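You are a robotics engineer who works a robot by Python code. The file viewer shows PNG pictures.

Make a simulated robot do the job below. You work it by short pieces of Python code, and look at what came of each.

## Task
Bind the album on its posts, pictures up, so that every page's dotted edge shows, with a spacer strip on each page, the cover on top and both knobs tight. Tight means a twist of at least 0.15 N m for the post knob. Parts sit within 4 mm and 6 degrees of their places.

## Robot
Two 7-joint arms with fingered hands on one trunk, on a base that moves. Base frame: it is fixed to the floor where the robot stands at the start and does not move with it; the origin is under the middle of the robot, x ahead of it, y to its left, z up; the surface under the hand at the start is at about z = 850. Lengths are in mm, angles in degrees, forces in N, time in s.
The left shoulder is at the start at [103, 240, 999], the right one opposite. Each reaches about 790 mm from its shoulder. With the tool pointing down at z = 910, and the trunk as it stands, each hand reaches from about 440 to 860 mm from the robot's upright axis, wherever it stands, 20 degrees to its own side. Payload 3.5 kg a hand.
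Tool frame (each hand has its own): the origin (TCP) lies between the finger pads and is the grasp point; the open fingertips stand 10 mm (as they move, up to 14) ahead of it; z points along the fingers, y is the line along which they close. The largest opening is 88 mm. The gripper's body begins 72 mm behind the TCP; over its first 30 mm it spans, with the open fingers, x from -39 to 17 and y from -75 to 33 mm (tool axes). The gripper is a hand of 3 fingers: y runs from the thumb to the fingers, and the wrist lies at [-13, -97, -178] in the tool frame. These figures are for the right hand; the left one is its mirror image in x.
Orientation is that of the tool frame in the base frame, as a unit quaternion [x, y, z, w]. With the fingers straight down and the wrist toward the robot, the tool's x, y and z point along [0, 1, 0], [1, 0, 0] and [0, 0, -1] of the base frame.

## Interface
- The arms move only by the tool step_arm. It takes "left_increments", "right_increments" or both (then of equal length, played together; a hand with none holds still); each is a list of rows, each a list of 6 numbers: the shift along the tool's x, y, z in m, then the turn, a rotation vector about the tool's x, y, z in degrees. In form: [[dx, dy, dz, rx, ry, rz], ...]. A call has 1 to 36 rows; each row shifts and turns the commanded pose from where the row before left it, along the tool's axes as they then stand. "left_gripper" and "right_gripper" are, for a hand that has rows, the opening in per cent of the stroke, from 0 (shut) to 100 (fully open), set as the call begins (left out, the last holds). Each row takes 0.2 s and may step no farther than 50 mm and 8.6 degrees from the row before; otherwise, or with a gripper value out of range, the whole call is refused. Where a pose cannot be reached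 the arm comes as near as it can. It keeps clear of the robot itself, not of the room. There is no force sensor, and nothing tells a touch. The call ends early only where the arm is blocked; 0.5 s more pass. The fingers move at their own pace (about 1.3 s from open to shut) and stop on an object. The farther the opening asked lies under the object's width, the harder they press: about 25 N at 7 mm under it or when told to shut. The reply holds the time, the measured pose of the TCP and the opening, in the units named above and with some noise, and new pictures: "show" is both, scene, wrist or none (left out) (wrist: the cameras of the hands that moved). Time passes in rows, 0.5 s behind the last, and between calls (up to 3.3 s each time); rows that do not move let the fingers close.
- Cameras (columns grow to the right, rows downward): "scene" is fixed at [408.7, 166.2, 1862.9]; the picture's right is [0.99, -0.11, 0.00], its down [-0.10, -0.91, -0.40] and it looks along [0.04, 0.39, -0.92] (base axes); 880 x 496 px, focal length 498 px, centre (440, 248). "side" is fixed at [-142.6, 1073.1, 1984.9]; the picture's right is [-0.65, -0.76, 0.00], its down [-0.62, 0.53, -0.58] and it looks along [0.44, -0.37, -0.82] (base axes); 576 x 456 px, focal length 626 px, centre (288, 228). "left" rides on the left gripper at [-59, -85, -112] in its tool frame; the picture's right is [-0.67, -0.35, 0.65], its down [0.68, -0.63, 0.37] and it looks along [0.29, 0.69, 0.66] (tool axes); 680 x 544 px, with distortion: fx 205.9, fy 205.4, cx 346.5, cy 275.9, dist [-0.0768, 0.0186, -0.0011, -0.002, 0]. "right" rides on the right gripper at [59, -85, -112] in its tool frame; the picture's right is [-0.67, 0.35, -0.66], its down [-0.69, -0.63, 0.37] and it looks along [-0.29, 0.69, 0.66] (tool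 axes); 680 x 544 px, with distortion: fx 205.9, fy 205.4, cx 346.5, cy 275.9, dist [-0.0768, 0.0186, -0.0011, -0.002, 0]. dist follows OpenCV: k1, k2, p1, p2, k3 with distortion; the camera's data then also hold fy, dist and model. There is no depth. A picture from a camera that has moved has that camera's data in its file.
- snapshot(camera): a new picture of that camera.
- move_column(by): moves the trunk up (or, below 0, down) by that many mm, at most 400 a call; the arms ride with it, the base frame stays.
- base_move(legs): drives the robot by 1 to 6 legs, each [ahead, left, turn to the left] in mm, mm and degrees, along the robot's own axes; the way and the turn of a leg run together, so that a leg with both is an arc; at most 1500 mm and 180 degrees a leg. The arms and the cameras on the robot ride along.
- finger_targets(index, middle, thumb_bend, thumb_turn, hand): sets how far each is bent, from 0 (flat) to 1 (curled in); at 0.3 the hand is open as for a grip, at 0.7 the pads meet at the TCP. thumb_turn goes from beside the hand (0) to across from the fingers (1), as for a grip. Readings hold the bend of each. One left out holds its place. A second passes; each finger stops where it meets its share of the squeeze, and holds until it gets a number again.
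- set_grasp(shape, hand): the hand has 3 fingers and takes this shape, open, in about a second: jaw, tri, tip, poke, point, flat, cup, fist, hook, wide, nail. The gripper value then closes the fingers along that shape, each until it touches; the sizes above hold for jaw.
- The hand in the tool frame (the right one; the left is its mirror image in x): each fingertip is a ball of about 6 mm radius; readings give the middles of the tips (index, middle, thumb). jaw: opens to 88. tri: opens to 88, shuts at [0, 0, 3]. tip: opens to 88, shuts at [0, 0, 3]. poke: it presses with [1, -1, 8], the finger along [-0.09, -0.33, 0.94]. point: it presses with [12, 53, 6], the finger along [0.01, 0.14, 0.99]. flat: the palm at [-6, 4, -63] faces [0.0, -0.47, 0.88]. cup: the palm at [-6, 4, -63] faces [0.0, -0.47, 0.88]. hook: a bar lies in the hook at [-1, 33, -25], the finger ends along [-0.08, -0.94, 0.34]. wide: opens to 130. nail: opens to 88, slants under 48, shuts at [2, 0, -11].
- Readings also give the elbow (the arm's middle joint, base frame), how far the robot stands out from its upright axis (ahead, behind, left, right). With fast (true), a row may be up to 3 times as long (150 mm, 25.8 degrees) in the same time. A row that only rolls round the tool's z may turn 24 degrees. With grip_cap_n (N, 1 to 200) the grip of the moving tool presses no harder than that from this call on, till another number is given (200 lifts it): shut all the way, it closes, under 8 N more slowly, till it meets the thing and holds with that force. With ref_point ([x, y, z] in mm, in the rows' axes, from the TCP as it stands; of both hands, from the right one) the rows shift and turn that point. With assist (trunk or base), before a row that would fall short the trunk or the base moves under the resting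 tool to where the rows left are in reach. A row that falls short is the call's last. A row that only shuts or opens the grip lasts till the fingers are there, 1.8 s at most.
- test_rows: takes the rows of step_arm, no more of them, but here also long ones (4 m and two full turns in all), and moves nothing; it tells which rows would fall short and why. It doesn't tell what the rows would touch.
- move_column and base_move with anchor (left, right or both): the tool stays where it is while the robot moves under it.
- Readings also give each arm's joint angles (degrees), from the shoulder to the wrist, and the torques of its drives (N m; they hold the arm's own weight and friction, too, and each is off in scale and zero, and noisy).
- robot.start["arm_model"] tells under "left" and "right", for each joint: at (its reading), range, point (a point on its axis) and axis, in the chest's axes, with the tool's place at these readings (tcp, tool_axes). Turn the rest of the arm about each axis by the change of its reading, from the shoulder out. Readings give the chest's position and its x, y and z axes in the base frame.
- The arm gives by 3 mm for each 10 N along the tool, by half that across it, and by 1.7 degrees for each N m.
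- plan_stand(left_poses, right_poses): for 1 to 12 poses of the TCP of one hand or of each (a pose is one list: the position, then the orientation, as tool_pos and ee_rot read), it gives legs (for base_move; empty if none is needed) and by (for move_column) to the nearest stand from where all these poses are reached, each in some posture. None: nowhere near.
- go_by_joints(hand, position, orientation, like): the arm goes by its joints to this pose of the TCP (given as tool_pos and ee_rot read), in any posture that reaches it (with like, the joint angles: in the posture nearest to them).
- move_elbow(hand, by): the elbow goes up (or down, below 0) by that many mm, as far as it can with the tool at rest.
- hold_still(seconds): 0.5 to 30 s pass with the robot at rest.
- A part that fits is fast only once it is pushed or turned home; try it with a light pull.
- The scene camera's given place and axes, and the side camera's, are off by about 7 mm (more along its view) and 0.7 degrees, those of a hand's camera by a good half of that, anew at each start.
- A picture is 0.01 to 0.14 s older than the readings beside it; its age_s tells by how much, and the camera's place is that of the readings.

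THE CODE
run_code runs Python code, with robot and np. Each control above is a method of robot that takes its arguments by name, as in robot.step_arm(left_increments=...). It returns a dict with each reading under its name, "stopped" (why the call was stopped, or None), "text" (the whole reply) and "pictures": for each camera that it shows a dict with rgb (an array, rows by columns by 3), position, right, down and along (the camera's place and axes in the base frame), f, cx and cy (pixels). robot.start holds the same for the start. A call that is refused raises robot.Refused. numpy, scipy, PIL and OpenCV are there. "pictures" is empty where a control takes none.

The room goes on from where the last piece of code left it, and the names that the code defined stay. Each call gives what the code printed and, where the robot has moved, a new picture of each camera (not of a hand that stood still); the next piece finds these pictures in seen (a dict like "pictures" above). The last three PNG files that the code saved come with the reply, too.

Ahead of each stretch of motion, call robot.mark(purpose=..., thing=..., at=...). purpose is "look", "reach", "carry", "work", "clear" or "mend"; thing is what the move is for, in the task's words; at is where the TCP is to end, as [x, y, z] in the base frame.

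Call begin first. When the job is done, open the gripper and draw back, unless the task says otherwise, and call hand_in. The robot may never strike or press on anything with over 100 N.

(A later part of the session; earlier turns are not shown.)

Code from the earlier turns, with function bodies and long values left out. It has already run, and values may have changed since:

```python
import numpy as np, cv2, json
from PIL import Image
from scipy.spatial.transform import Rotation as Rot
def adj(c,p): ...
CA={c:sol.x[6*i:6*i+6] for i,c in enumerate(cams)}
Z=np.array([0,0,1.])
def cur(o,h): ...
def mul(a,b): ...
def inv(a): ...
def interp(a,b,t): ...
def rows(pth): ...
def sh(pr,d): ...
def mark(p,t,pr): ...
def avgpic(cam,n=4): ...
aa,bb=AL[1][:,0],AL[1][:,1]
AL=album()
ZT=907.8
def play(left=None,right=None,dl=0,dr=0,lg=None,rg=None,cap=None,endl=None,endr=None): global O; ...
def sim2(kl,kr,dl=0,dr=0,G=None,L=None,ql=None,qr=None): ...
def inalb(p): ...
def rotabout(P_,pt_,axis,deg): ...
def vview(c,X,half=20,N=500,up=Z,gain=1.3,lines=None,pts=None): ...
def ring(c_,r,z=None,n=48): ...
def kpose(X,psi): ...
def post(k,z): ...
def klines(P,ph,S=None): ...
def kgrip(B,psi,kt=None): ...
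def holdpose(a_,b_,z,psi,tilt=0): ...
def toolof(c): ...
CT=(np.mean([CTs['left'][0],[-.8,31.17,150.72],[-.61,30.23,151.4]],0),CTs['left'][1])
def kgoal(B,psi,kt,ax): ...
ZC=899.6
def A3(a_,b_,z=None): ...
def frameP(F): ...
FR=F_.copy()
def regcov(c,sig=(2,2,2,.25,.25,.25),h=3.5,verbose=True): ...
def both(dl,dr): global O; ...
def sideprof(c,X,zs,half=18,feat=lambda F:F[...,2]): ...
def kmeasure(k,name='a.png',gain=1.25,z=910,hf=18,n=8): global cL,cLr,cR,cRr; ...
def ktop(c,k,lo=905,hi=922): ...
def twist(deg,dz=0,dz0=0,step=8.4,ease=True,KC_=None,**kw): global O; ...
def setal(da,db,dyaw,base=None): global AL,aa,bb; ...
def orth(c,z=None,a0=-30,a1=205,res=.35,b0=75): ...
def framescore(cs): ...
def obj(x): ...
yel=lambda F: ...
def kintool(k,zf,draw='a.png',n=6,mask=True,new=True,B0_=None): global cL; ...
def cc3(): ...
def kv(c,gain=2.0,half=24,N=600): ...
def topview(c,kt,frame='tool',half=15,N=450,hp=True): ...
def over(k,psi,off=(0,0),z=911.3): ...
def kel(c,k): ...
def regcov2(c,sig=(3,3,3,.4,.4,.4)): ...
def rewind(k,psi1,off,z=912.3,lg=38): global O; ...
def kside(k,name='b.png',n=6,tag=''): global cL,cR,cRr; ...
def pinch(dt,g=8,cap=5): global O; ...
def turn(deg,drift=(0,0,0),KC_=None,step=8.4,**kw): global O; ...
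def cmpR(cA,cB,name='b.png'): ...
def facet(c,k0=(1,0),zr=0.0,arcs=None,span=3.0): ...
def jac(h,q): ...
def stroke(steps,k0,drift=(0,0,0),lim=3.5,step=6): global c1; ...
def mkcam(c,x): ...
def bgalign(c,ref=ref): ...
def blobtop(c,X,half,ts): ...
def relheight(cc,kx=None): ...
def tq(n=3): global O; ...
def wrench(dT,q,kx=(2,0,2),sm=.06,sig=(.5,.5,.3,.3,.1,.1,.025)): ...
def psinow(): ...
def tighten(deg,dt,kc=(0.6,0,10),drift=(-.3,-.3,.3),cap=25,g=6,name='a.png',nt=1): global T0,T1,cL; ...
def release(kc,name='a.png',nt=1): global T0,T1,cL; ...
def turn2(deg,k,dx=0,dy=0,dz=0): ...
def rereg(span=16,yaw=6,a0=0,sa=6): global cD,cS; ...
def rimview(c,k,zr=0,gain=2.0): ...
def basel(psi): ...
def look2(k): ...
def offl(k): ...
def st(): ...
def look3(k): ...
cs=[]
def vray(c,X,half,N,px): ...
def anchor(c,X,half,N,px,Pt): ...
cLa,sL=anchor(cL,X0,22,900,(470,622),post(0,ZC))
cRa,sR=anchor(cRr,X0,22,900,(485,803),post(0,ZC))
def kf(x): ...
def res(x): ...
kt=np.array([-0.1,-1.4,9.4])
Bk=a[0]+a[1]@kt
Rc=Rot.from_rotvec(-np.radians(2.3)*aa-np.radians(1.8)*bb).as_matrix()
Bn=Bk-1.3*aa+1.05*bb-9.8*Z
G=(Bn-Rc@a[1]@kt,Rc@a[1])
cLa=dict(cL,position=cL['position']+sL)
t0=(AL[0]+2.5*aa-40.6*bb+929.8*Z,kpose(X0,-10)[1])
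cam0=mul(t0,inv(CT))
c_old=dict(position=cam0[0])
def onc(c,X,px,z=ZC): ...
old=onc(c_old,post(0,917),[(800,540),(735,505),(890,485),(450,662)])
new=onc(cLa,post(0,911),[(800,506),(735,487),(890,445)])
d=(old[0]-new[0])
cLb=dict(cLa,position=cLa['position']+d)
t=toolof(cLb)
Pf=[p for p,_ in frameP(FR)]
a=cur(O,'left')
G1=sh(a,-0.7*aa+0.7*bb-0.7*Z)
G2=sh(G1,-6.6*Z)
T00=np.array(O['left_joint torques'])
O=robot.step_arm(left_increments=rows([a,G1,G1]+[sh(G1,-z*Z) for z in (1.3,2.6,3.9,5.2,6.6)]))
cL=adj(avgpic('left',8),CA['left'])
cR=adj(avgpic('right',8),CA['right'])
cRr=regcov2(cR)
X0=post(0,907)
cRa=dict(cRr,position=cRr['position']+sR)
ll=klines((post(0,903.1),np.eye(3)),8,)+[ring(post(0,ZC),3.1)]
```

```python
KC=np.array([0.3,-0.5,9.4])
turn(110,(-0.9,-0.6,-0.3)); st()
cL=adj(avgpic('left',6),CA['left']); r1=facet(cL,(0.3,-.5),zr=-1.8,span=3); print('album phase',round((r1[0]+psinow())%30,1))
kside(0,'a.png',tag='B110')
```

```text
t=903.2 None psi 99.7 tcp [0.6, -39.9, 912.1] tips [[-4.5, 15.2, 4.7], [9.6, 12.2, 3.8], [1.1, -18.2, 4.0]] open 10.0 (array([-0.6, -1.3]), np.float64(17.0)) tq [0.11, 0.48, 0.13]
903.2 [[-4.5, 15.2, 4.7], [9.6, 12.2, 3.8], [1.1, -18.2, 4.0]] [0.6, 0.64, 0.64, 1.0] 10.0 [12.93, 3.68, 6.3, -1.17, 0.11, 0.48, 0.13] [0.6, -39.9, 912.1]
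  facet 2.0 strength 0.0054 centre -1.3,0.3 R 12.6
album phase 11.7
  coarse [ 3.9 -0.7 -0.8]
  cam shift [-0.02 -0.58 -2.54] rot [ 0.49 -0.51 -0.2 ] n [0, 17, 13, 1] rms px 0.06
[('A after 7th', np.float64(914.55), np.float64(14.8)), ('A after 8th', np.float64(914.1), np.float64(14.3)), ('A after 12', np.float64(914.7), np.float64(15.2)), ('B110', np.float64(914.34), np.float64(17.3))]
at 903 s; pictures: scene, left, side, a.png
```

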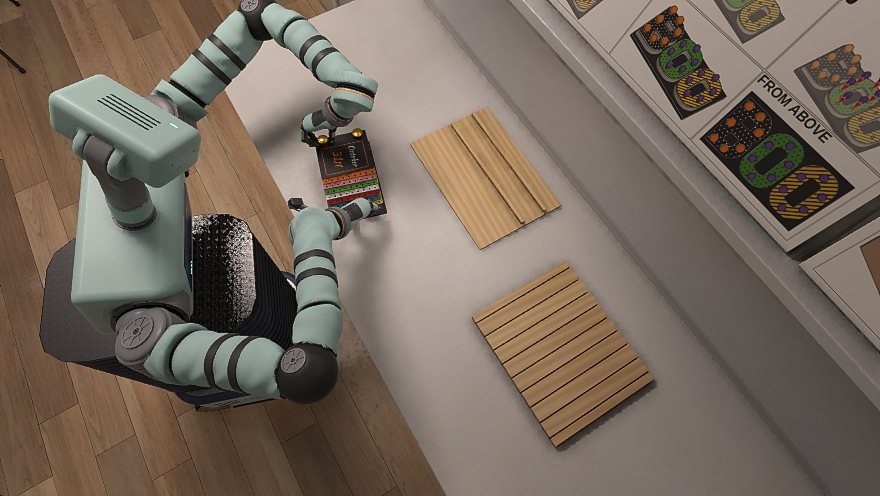

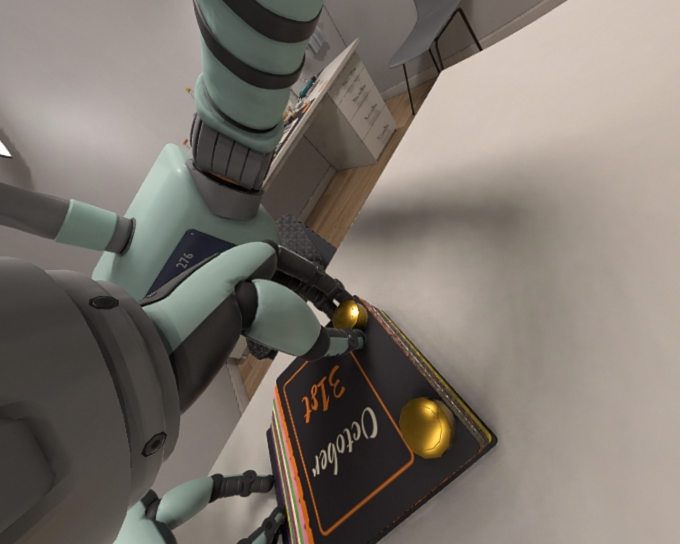

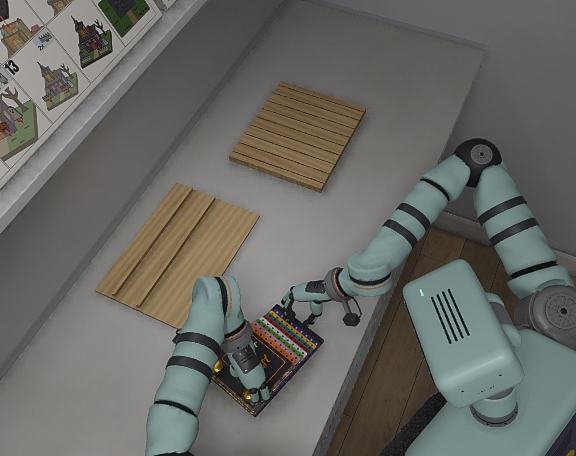

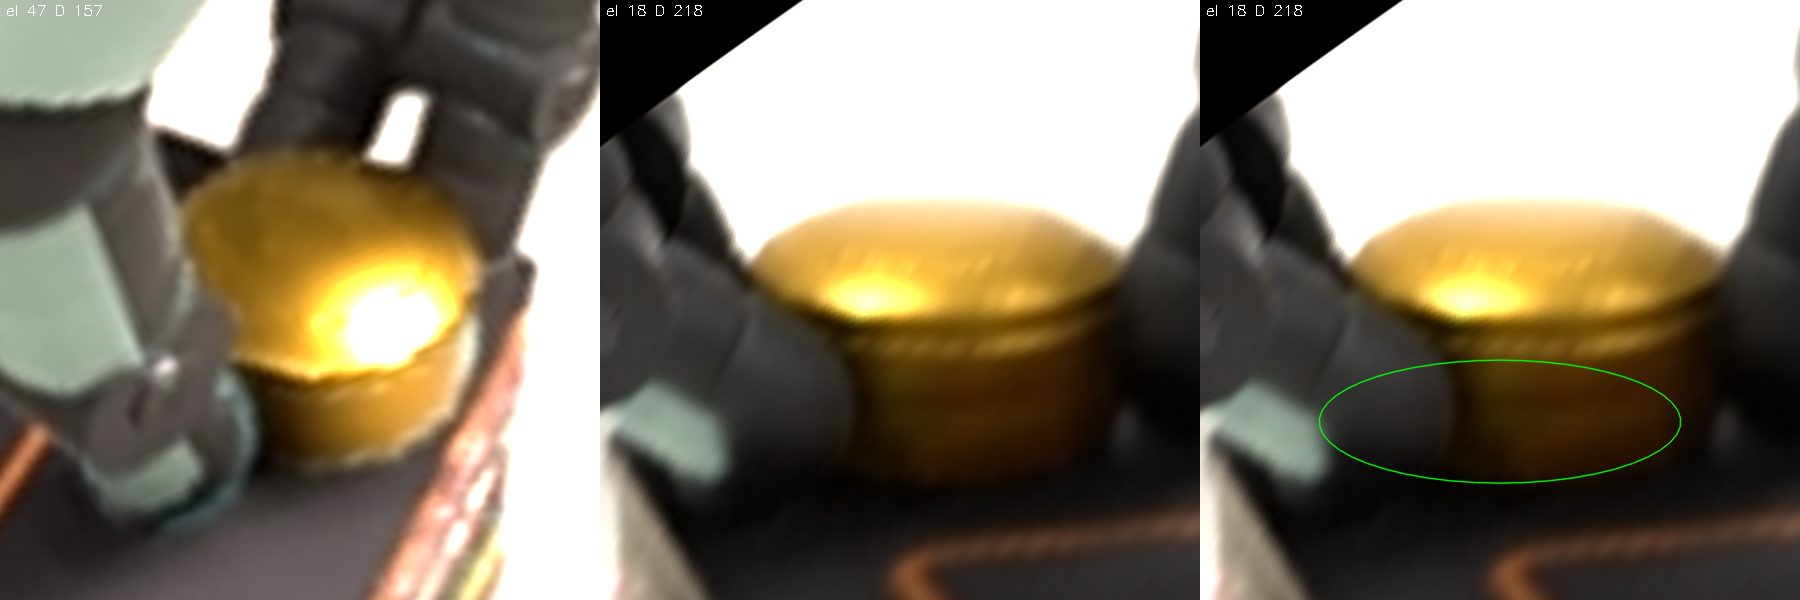

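```python
turn(110,(0,0,-0.3)); st()
cL=adj(avgpic('left',6),CA['left']); r1=facet(cL,(0.3,-.5),zr=-1.8,span=3); print('album phase',round((r1[0]+psinow())%30,1))
kside(0,'a.png',tag='B220')
```

```text
t=906.8 None psi 209.7 tcp [-2.4, -39.3, 911.7] tips [[-5.0, 18.0, 5.0], [9.1, 12.6, 3.6], [1.1, -16.6, 2.6]] open 10.1 (array([-3.7,  0.4]), np.float64(17.7)) tq [-0.72, -1.16, 0.12]
906.8 [[-5.0, 18.0, 5.0], [9.1, 12.6, 3.6], [1.1, -16.6, 2.6]] [0.57, 0.63, 0.64, 1.0] 10.1 [10.16, -0.75, 6.88, -2.08, -0.72, -1.16, 0.12] [-2.4, -39.3, 911.7]
  facet 24.9 strength 0.0039 centre -2.7,1.7 R 12.6
album phase 24.5
  coarse [ 3.9 -0.7 -1.6]
  cam shift [ 0.95 -0.4  -2.27] rot [ 0.71 -0.44  0.45] n [0, 17, 13, 8] rms px 0.06
[('A after 8th', np.float64(914.1), np.float64(14.3)), ('A after 12', np.float64(914.7), np.float64(15.2)), ('B110', np.float64(914.34), np.float64(17.3)), ('B220', np.float64(914.39), np.float64(17.0))]
at 907 s; pictures: scene, left, side, a.png
```

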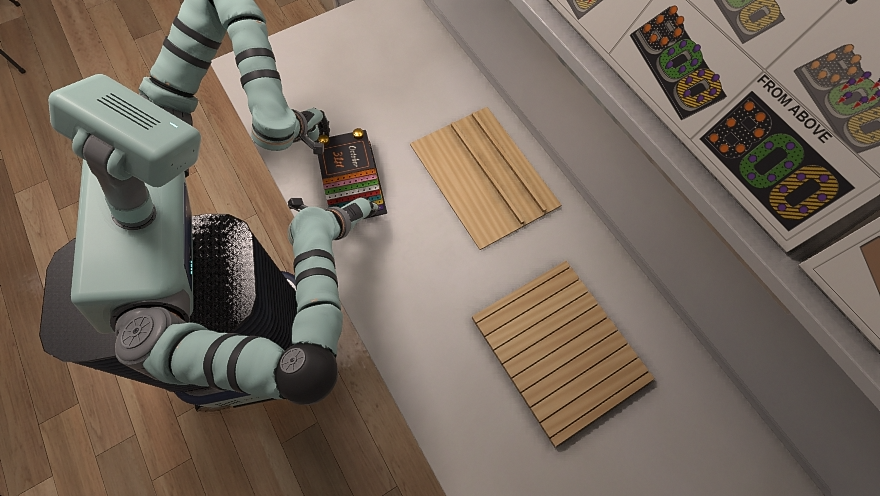

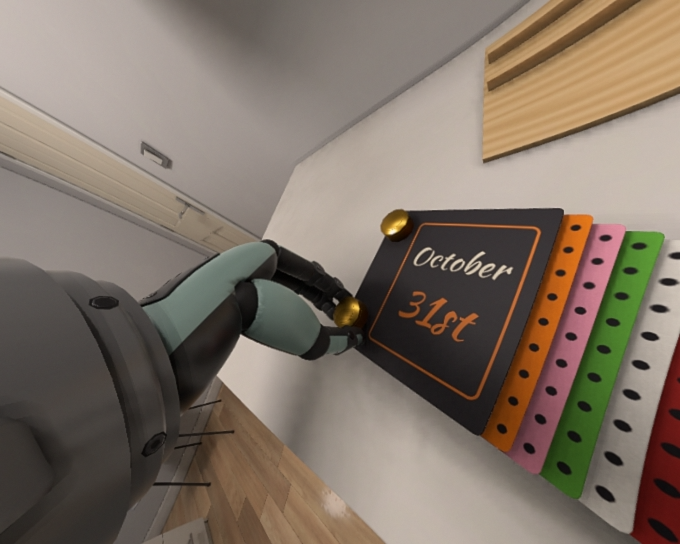

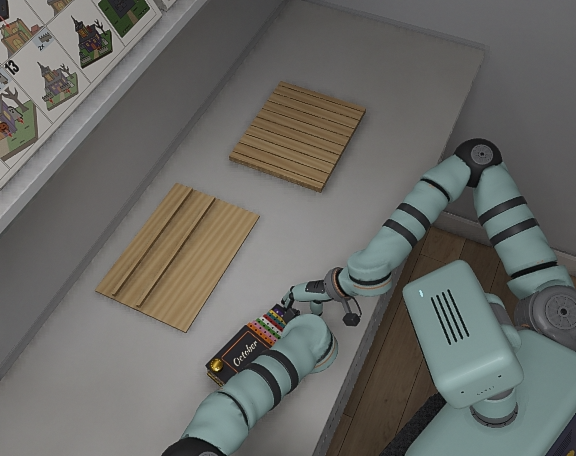

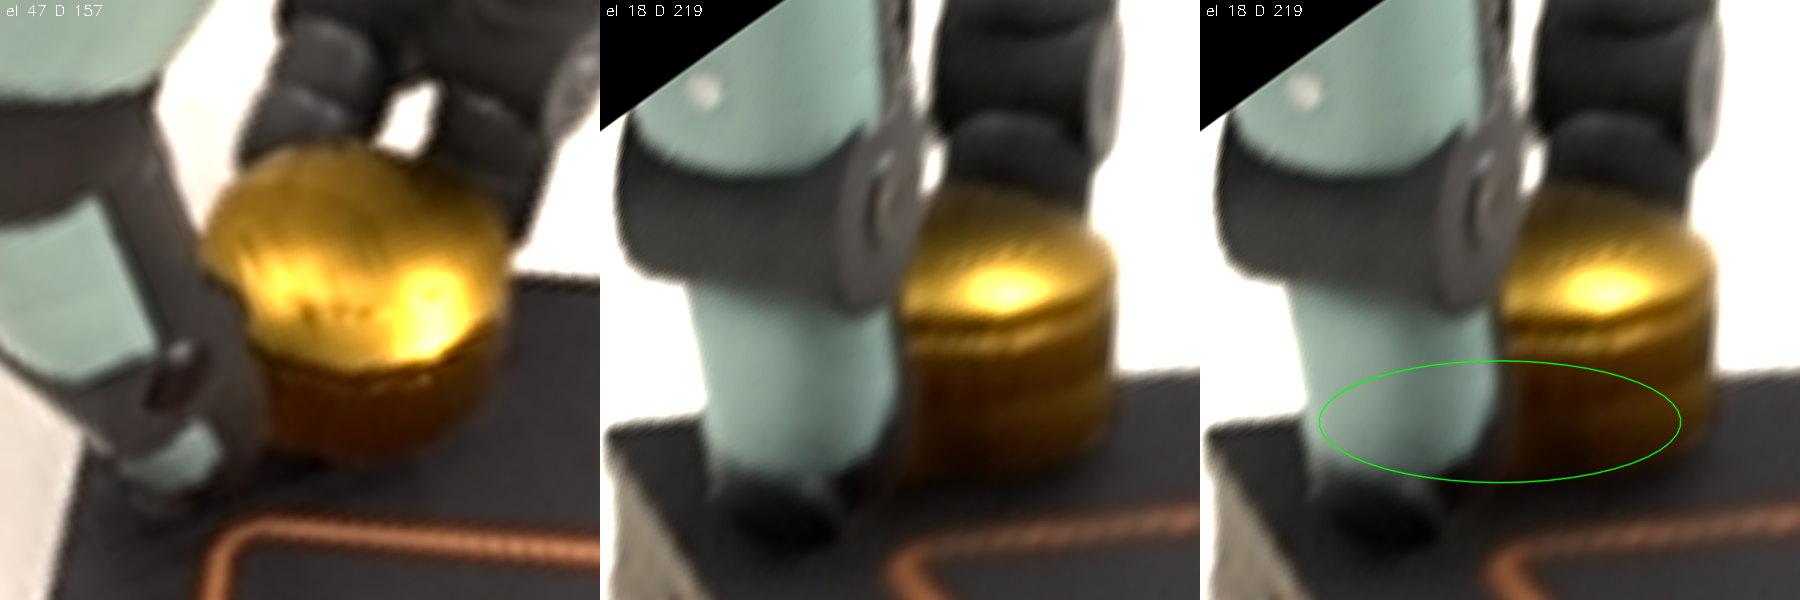

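```python
OFFB={-20:(0.5,1.1),100:(-0.2,0.8),150:(-0.8,1.8),215:(-1.8,3.4)}
def offs(psi,tab=None):
    tab=tab or OFFB; ks=sorted(tab); return np.array([np.interp(psi,ks,[tab[k_][j] for k_ in ks]) for j in (0,1)])
def psis(): return (psinow()+60)%360-60
def sweep(k,p1,z,kc,blend=True,tab=None,step=8.3,lead=0,purpose='reach',**kw):
    """swing the left hand about post k to psi p1; blend: end on the planned axis, else keep the present offset"""
    global O
    a=cur(O,'left'); p0=psis(); n=int(np.ceil(abs(p0-p1)/step))+1; w=np.ones(n); w[0]=w[-1]=.5; f=np.r_[0,np.cumsum(w)/w.sum()]
    def Pn(p): o=offs(p,tab); return kgrip(post(k,z)+o[0]*aa+o[1]*bb,p,np.array([kc[0],kc[1],0]))
    d0=a[0]-Pn(p0)[0]; R0=Rot.from_matrix(Pn(p0)[1].T@a[1]).as_rotvec(); pp=[a]*(1+lead)
    for j,x in enumerate(f[1:]):
        P=Pn(p0+(p1-p0)*x); s=max(0,1-(j+1)/min(8,n)) if blend else 1; pp.append((P[0]+s*d0,P[1]@Rot.from_rotvec(s*R0).as_matrix()))
    mark(purpose,'knob',pp[-1]); O=robot.step_arm(left_increments=rows(pp),**kw)
    print(f"t {O['t']} {O['stopped']} psi {psis():.1f} tcp",inalb(cur(O,'left')[0]),O['left_fingertips'],cc3(),O['left_joint torques'][4:])
KC=np.array([1.3,-0.5,10])
sweep(0,-15,911.5,KC,lead=2,left_gripper=40)
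cL=adj(avgpic('left',6),CA['left']); r1=facet(cL,(1.3,-.5),arcs=[(110,250),(-30,60)],zr=-1.3,span=4); print('album phase',round((r1[0]+psinow())%30,1))
Image.fromarray(np.hstack([kv(cL,half=24,N=630,gain=1.4),r1[1][:630,:630]])).save('a.png')
```

```text
t 914.2 None psi -14.6 tcp [3.8, -42.0, 910.3] [[-5.0, 22.6, 2.6], [8.5, 22.3, 3.3], [0.8, -23.3, 3.2]] (array([1.3, 0.1]), np.float64(23.4)) [0.06, -0.18, 0.13]
  facet 10.5 strength 0.0096 centre 5.3,-2.5 R 12.3
album phase 25.9
at 914 s; pictures: scene, left, side, a.png
```

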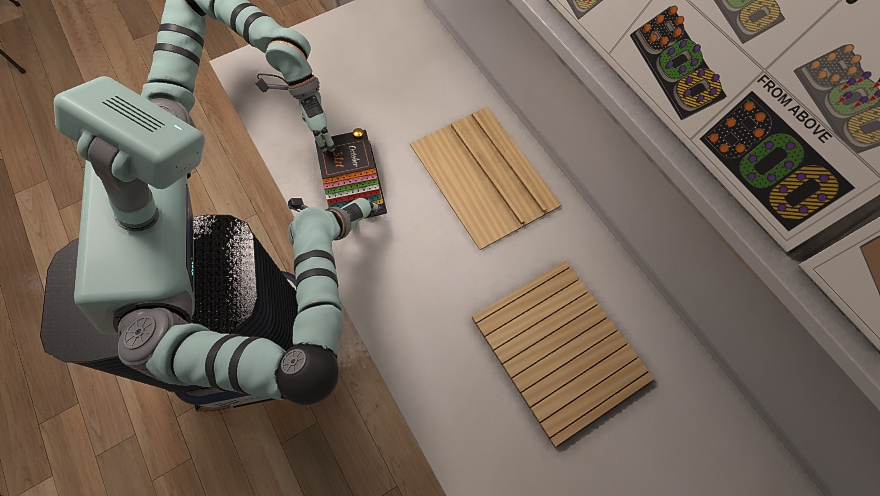

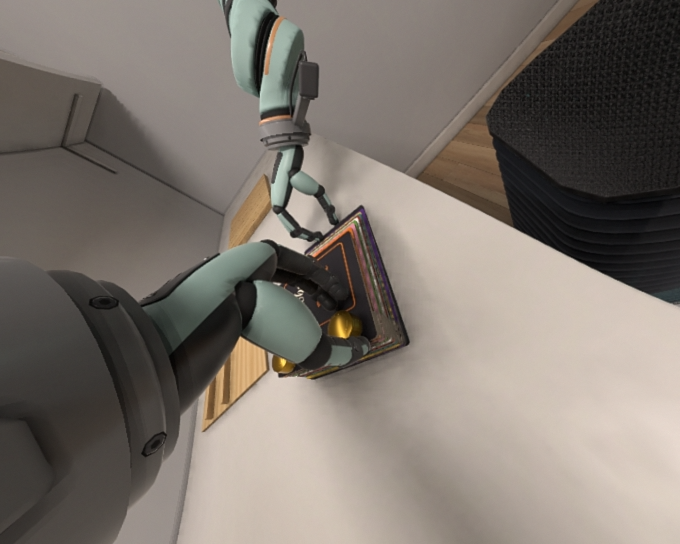

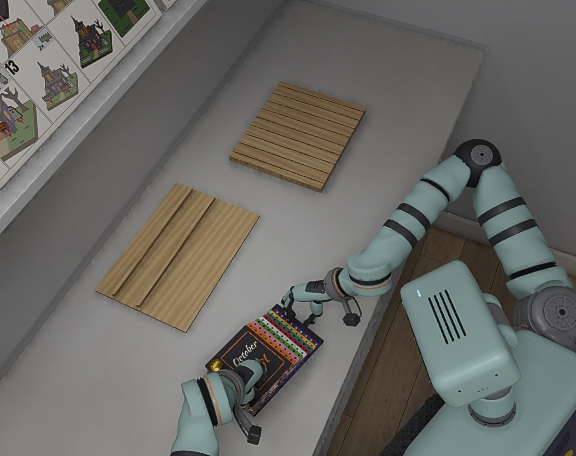

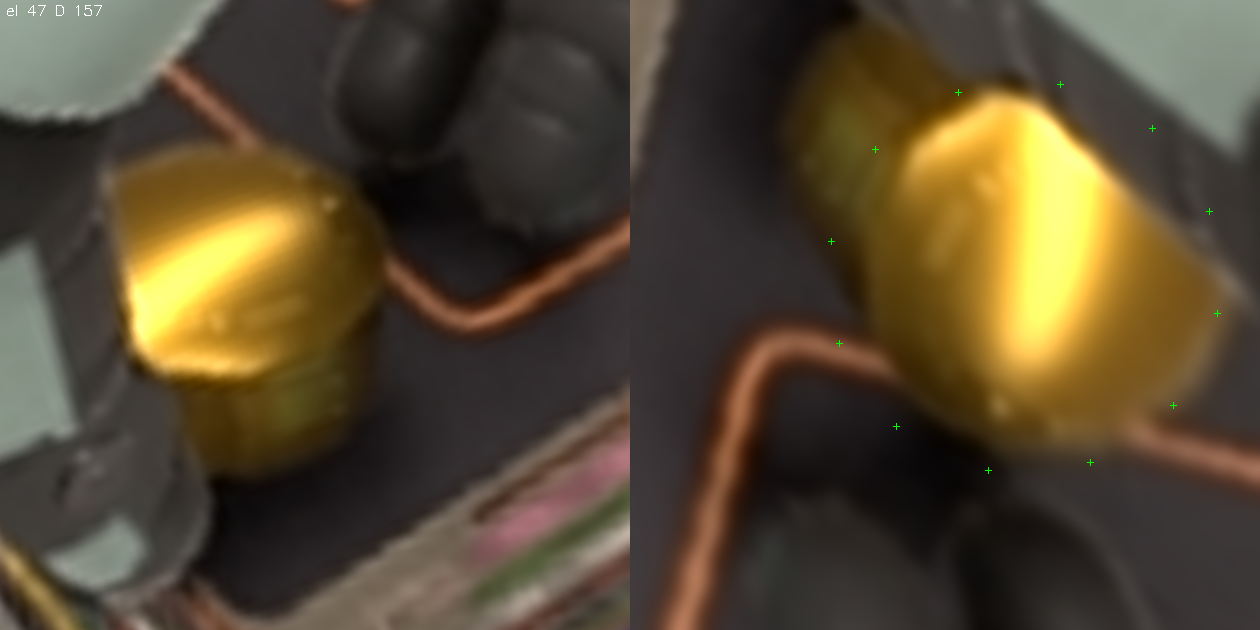

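```python
r1=facet(cL,(6.5,-3),arcs=[(40,260)],zr=-1.8,span=4); print('album phase',round((r1[0]+psinow())%30,1))
t,B,B2=kintool(0,901.8,draw='a.png',new=False,B0_=toolof(cL)[0]+toolof(cL)[1]@np.array([6.5,-3,9]))
rereg(span=6,yaw=3,sa=4)
print(inalb(B2),inalb(cur(O,'left')[0]))
```

```text
facet 13.6 strength 0.0122 centre 6.7,-3.2 R 12.6
album phase 29.0
  knob [562.99 684.8  897.87] facet 13.0 n 76 inliers 35
  free depth: tool [ 9.   -0.25 13.34] alb [1.8, -32.5, 897.9] | at foot z 901.8 : tool [ 6.68 -2.94  9.4 ] alb [-0.3, -35.4, 901.8] | tcp [4.2, -41.1, 911.2]
album moved [-2.63  3.47 -1.2 ] score 1619 posts mid [598.8 679.4   0. ] from start 18.0 yaw 1.3
[3.2, -38.8, 901.8] [7.4, -45.3, 910.3]
at 914 s; pictures: a.png
```

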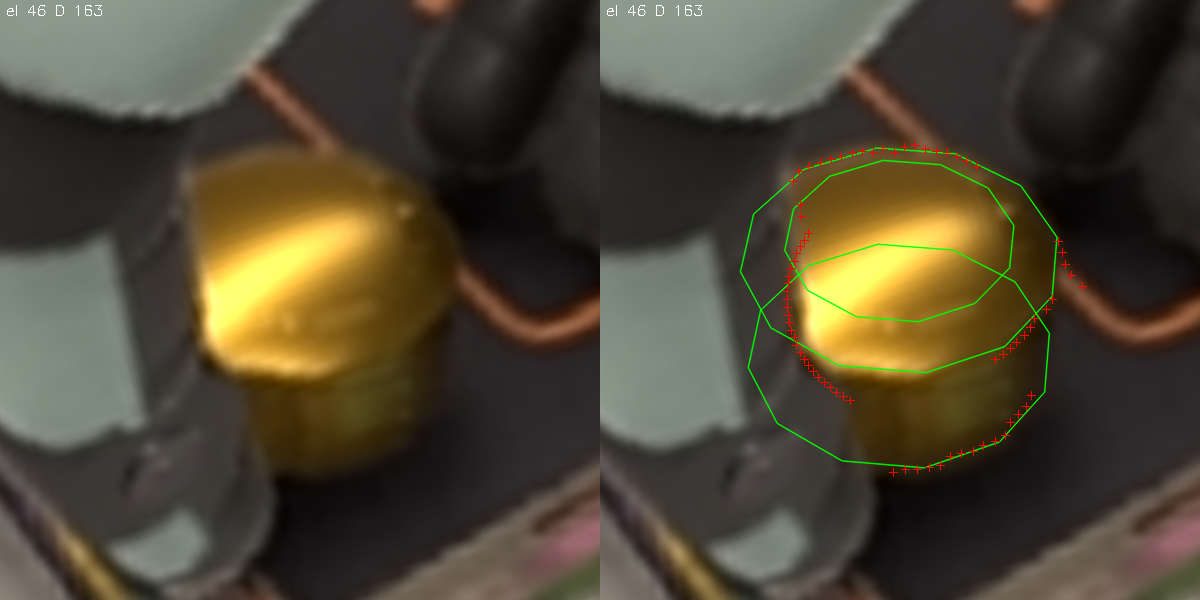

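```python
OFFB={-20:(0.,0.),100:(-0.9,-0.6),215:(-0.9,-0.6)}
pinch((5.2,-2.6,-0.8),g=8,cap=5)
def kk(k0=(1.3,-.5),z=-1.3,span=3,arcs=None,n=4):
    global cL
    cL=adj(avgpic('left',n),CA['left']); r=facet(cL,k0,zr=z,span=span,arcs=arcs); print('  album phase',round((r[0]+psinow())%30,1)); cs.append(cL); return r[2]
cs=[]; k=kk()
c3=cc3()[0]
if abs(c3[0]-1.5)<3:
    sweep(0,100,911.5,(k+c3)/2,blend=False,purpose='work'); k=kk()
Image.fromarray(np.hstack([kv(c,half=20,N=500,gain=1.4) for c in cs])).save('a.png')
```

```text
t 916.1 [3.7, -39.9, 912.4] [[-5.4, 13.0, 3.5], [9.6, 14.2, 5.0], [-1.3, -20.8, 4.6]] 10.9 (array([ 3.4, -3.1]), np.float64(18.3))
  facet 17.6 strength 0.0126 centre 3.7,-2.3 R 12.6
  album phase 1.9
t 919.6 None psi 99.7 tcp [-5.8, -39.9, 912.2] [[-4.8, 11.4, 3.6], [10.5, 14.3, 3.5], [-3.8, -18.2, 3.1]] (array([ 5.9, -3.1]), np.float64(18.0)) [0.78, 0.41, -0.01]
  facet 17.9 strength 0.0102 centre 4.3,0.7 R 12.3
  album phase 27.6
at 920 s; pictures: scene, left, side, a.png
```

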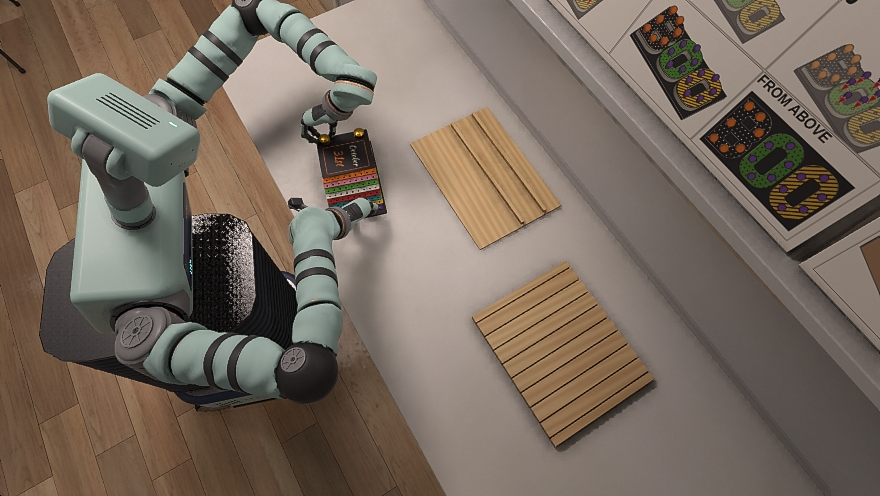

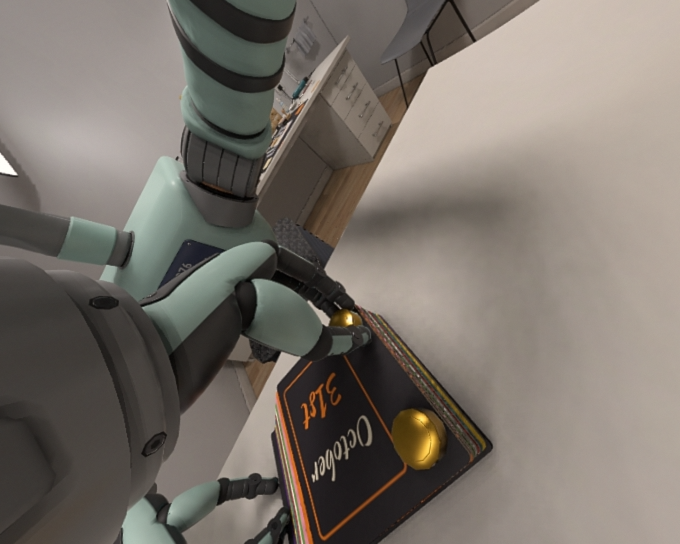

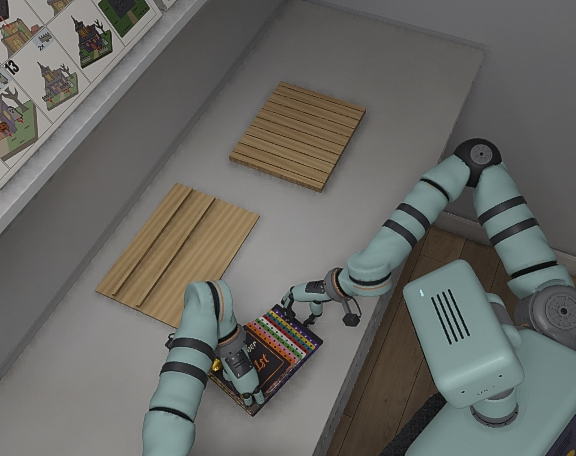

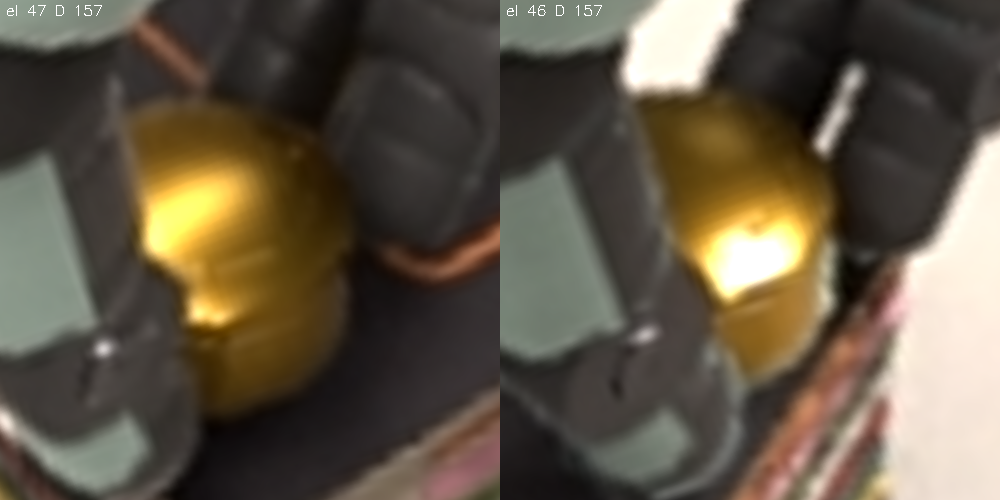

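```python
OFFB={-20:(0.,0.),215:(0.,0.)}
def sweep2(p1,kc,shift=(0,0,0),step=8.3,nb=4,lead=0,purpose='work',**kw):
    """turn the left hand about the tool point kc to psi p1; shift (tool axes) is added over the first rows"""
    global O
    a=cur(O,'left'); p0=psis(); n=int(np.ceil(abs(p0-p1)/step))+1; w=np.ones(n); w[0]=w[-1]=.5; f=np.r_[0,np.cumsum(w)/w.sum()]
    kc=np.array([kc[0],kc[1],0.]); S=np.array(shift,float); Bk=a[0]+a[1]@kc; R0=Rot.from_matrix(kpose(Bk,p0)[1].T@a[1]).as_rotvec(); pp=[a]*(1+lead)
    for j,x in enumerate(f[1:]):
        s=min(1,(j+1)/min(nb,n)); R=kpose(Bk,p0+(p1-p0)*x)[1]@Rot.from_rotvec((1-s)*R0).as_matrix(); pp.append((Bk-R@(kc-s*S),R))
    mark(purpose,'knob',pp[-1]); O=robot.step_arm(left_increments=rows(pp),**kw)
    print(f"t {O['t']} {O['stopped']} psi {psis():.1f} tcp",inalb(cur(O,'left')[0]),O['left_fingertips'],cc3(),O['left_joint torques'][4:])
cs=[]
sweep2(155,(5.5,-2),shift=(3.8,0,0.3)); k=kk((2,-1.5))
Image.fromarray(np.hstack([kv(c,half=20,N=500,gain=1.4) for c in cs])).save('a.png')
```

```text
t 921.6 None psi 155.1 tcp [-2.6, -37.2, 911.9] [[-4.8, 11.4, 3.6], [9.1, 15.4, 5.2], [-3.6, -16.2, 2.8]] (array([ 6.6, -1.9]), np.float64(17.5)) [0.29, 0.29, -0.01]
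  facet 19.4 strength 0.0052 centre 2.2,-4.5 R 12.3
  album phase 24.5
at 922 s; pictures: scene, left, side, a.png
```

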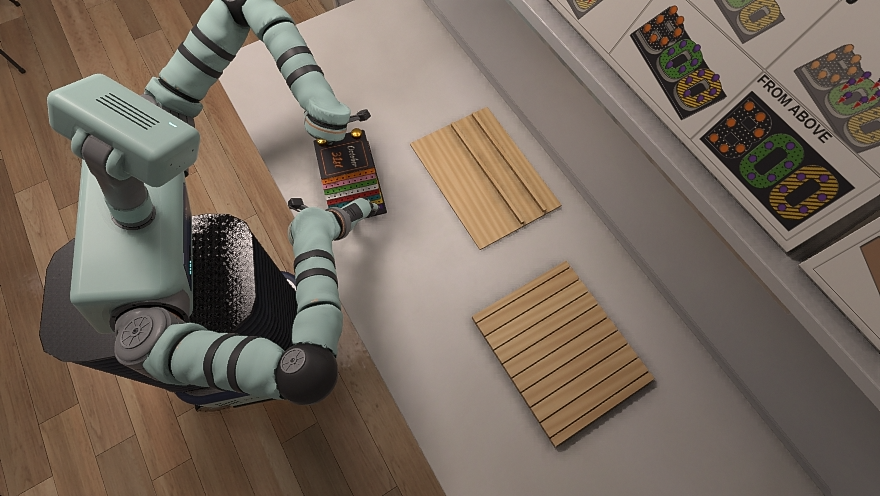

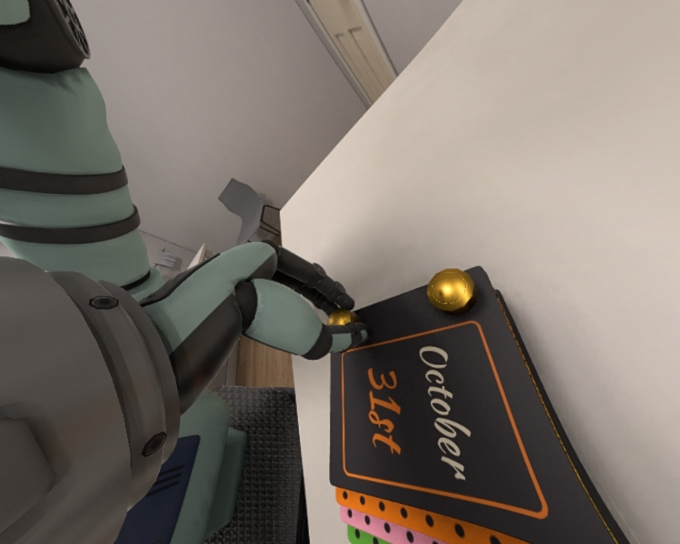

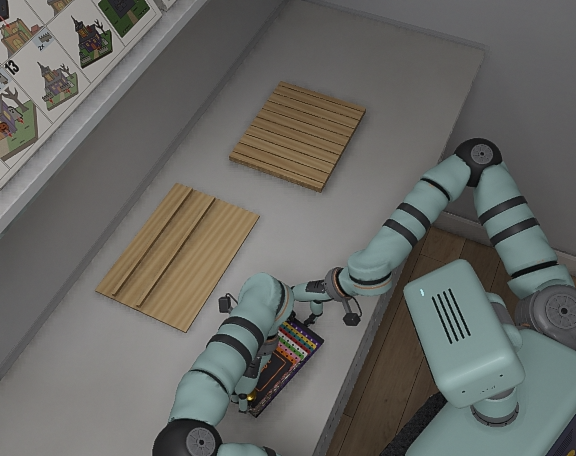

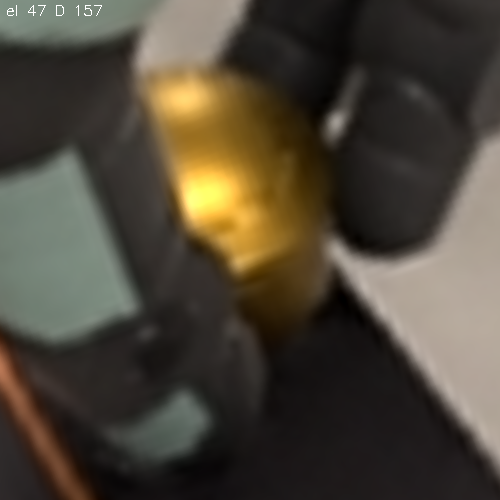

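```python
cs=[]
sweep2(-15,(7.3,-1.5),shift=(6.0,-0.7,0),lead=2,purpose='reach',left_gripper=40)
k=kk((2,-1),span=5,arcs=[(60,260),(-20,30)])
Image.fromarray(np.hstack([kv(c,half=24,N=600,gain=1.4) for c in cs])).save('a.png')
rereg(span=8,yaw=3,sa=4); print(inalb(cur(O,'left')[0]),inalb(cur(O,'right')[0]),O['right_joint torques'],O['right_fingertips'])
```

```text
t 927.5 None psi -15.1 tcp [4.7, -46.8, 912.4] [[-5.6, 24.6, 3.1], [9.1, 22.2, 3.6], [-0.8, -23.4, 3.0]] (array([-2. ,  0.7]), np.float64(24.2)) [0.19, -0.21, 0.05]
  facet 25.9 strength 0.0151 centre 1.6,-1.0 R 12.6
  album phase 10.8
album moved [-0.66 -4.25  1.01] score 1561 posts mid [594.9 681.2   0. ] from start 19.9 yaw 2.4
[4.6, -42.7, 912.4] [189.8, 0.9, 864.4] [10.58, -0.29, 0.13, 0.7, 0.72, 0.03, -0.04] [[5.4, 15.0, 2.7], [-9.2, 15.9, 2.9], [-0.2, -15.7, 2.5]]
at 927 s; pictures: scene, left, side, a.png
```

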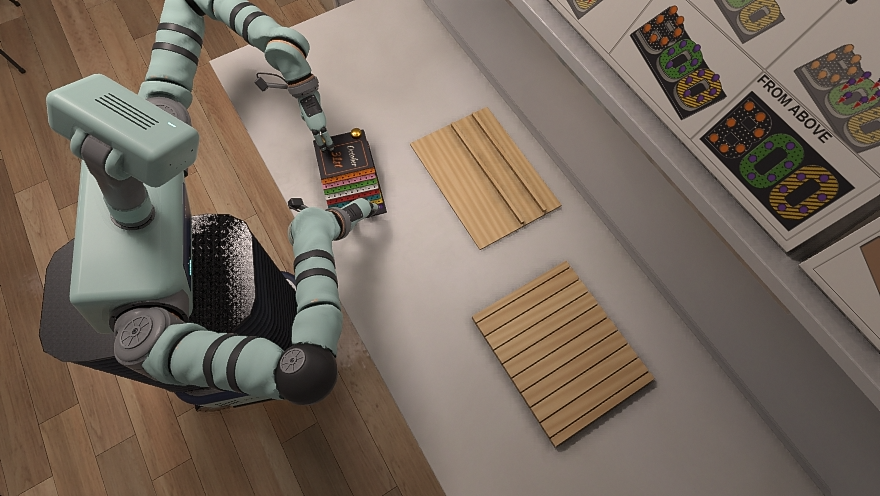

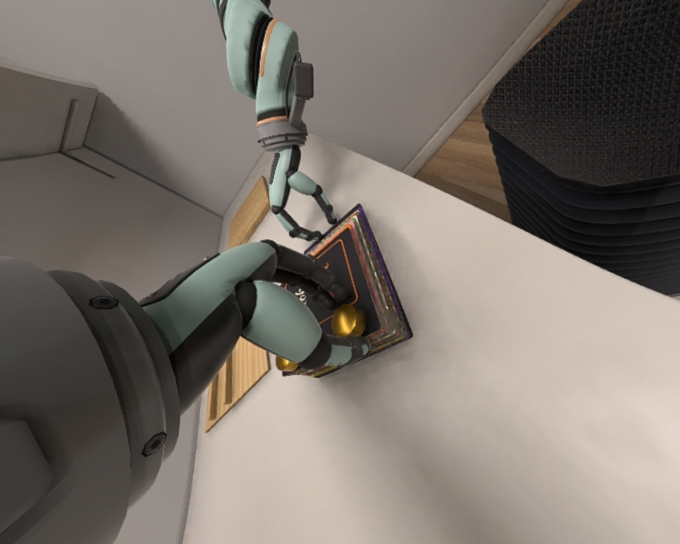

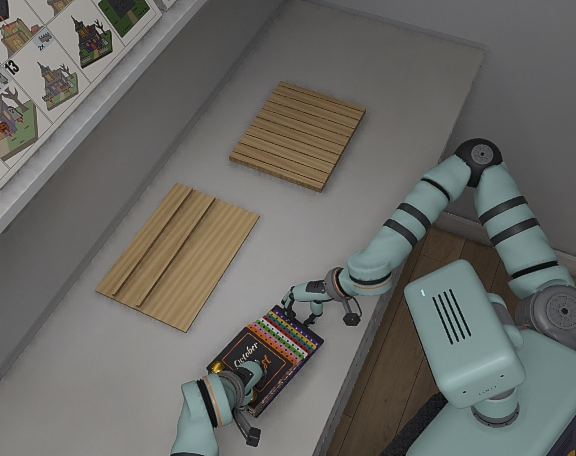

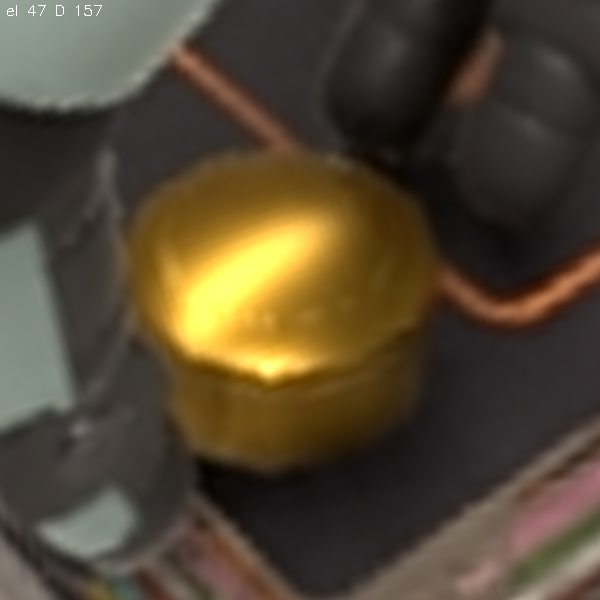

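```python
cR=adj(avgpic('right',6),CA['right']); r_=cur(O,'right'); print([inalb(r_[0]+r_[1]@np.array(t_)) for t_ in O['right_fingertips']])
Image.fromarray(np.hstack([vview(cR,r_[0]-8*Z,50,800,gain=2.2),vview(cL,r_[0],60,800,gain=1.4)])).save('a.png')
```

```text
[[179.4, 13.2, 864.5], [192.2, 18.9, 860.6], [194.4, -13.8, 860.6]]
at 927 s; pictures: a.png
```

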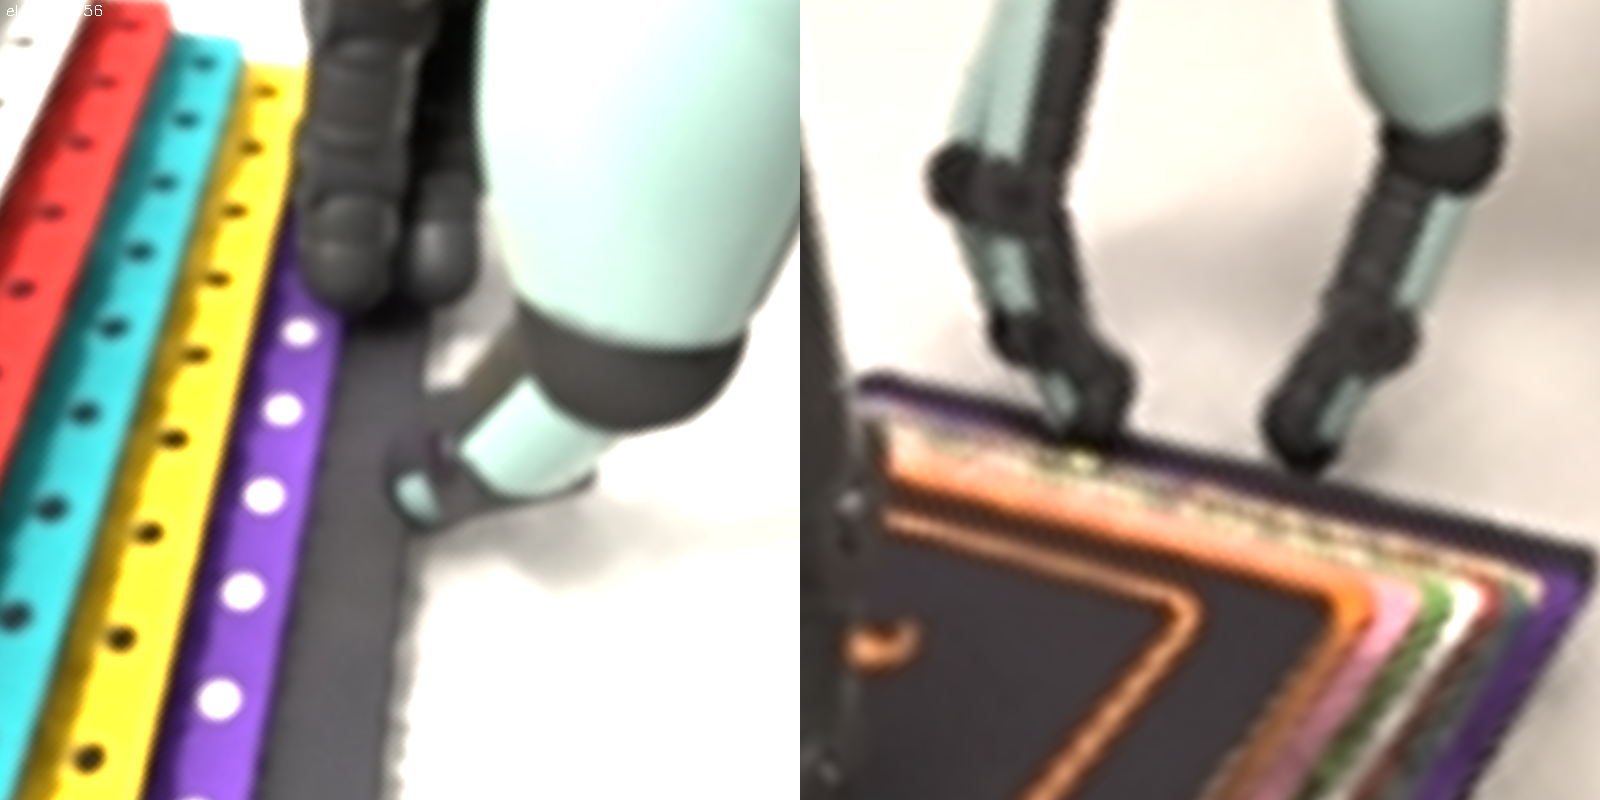

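```python
r_=cur(O,'right')
Hn=rotabout(holdpose(181.2,0,r_[0][2],-103),holdpose(181.2,0,r_[0][2],-103)[0],bb,16)
print(np.degrees(Rot.from_matrix(r_[1].T@Hn[1]).as_rotvec()).round(1),[inalb(Hn[0]+Hn[1]@np.array(t_)) for t_ in O['right_fingertips']])
sim2([cur(O,'left')],[Hn])
pp=[r_,sh(r_,7*Z),sh(r_,13*Z),sh(interp(r_,Hn,.5),14*Z),sh(Hn,13*Z),sh(Hn,8*Z),sh(Hn,4*Z),sh(Hn,1*Z),sh(Hn,-1*Z)]
print(robot.test_rows(right_increments=rows(pp))['text'][:200])
mark('mend','album',Hn); O=robot.step_arm(right_increments=rows(pp))
r_=cur(O,'right'); print(O['stopped'],inalb(r_[0]),[inalb(r_[0]+r_[1]@np.array(t_)) for t_ in O['right_fingertips']],O['right_joint torques'])
cR=adj(avgpic('right',6),CA['right']); Image.fromarray(vview(cR,r_[0]-8*Z,50,800,gain=2.0)).save('a.png')
```

```text
[-0.3  0.1  6.6] [[172.2, 13.4, 864.2], [185.6, 17.6, 860.1], [184.1, -15.3, 861.0]]
gap [145, 139, 131, 125]
err 0 margins 15 18 J4min 129 [89, 101, -56, 129, -76, 64, 139] m15 [123, 52, -93, 125, -143, 67, -93] m19
every row is in reach
right fingertips at the last pose, as now bent (base frame): [[293.0, 701.0, 858.0], [299.0, 689.0, 855.0], [266.0, 685.0, 856.0]]
None [179.9, 1.4, 868.0] [[170.9, 14.9, 868.1], [184.4, 17.6, 863.9], [182.7, -13.8, 864.3]] [4.81, -1.07, -2.5, 2.03, 2.64, 0.54, -0.18]
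at 929 s; pictures: scene, right, side, a.png
```

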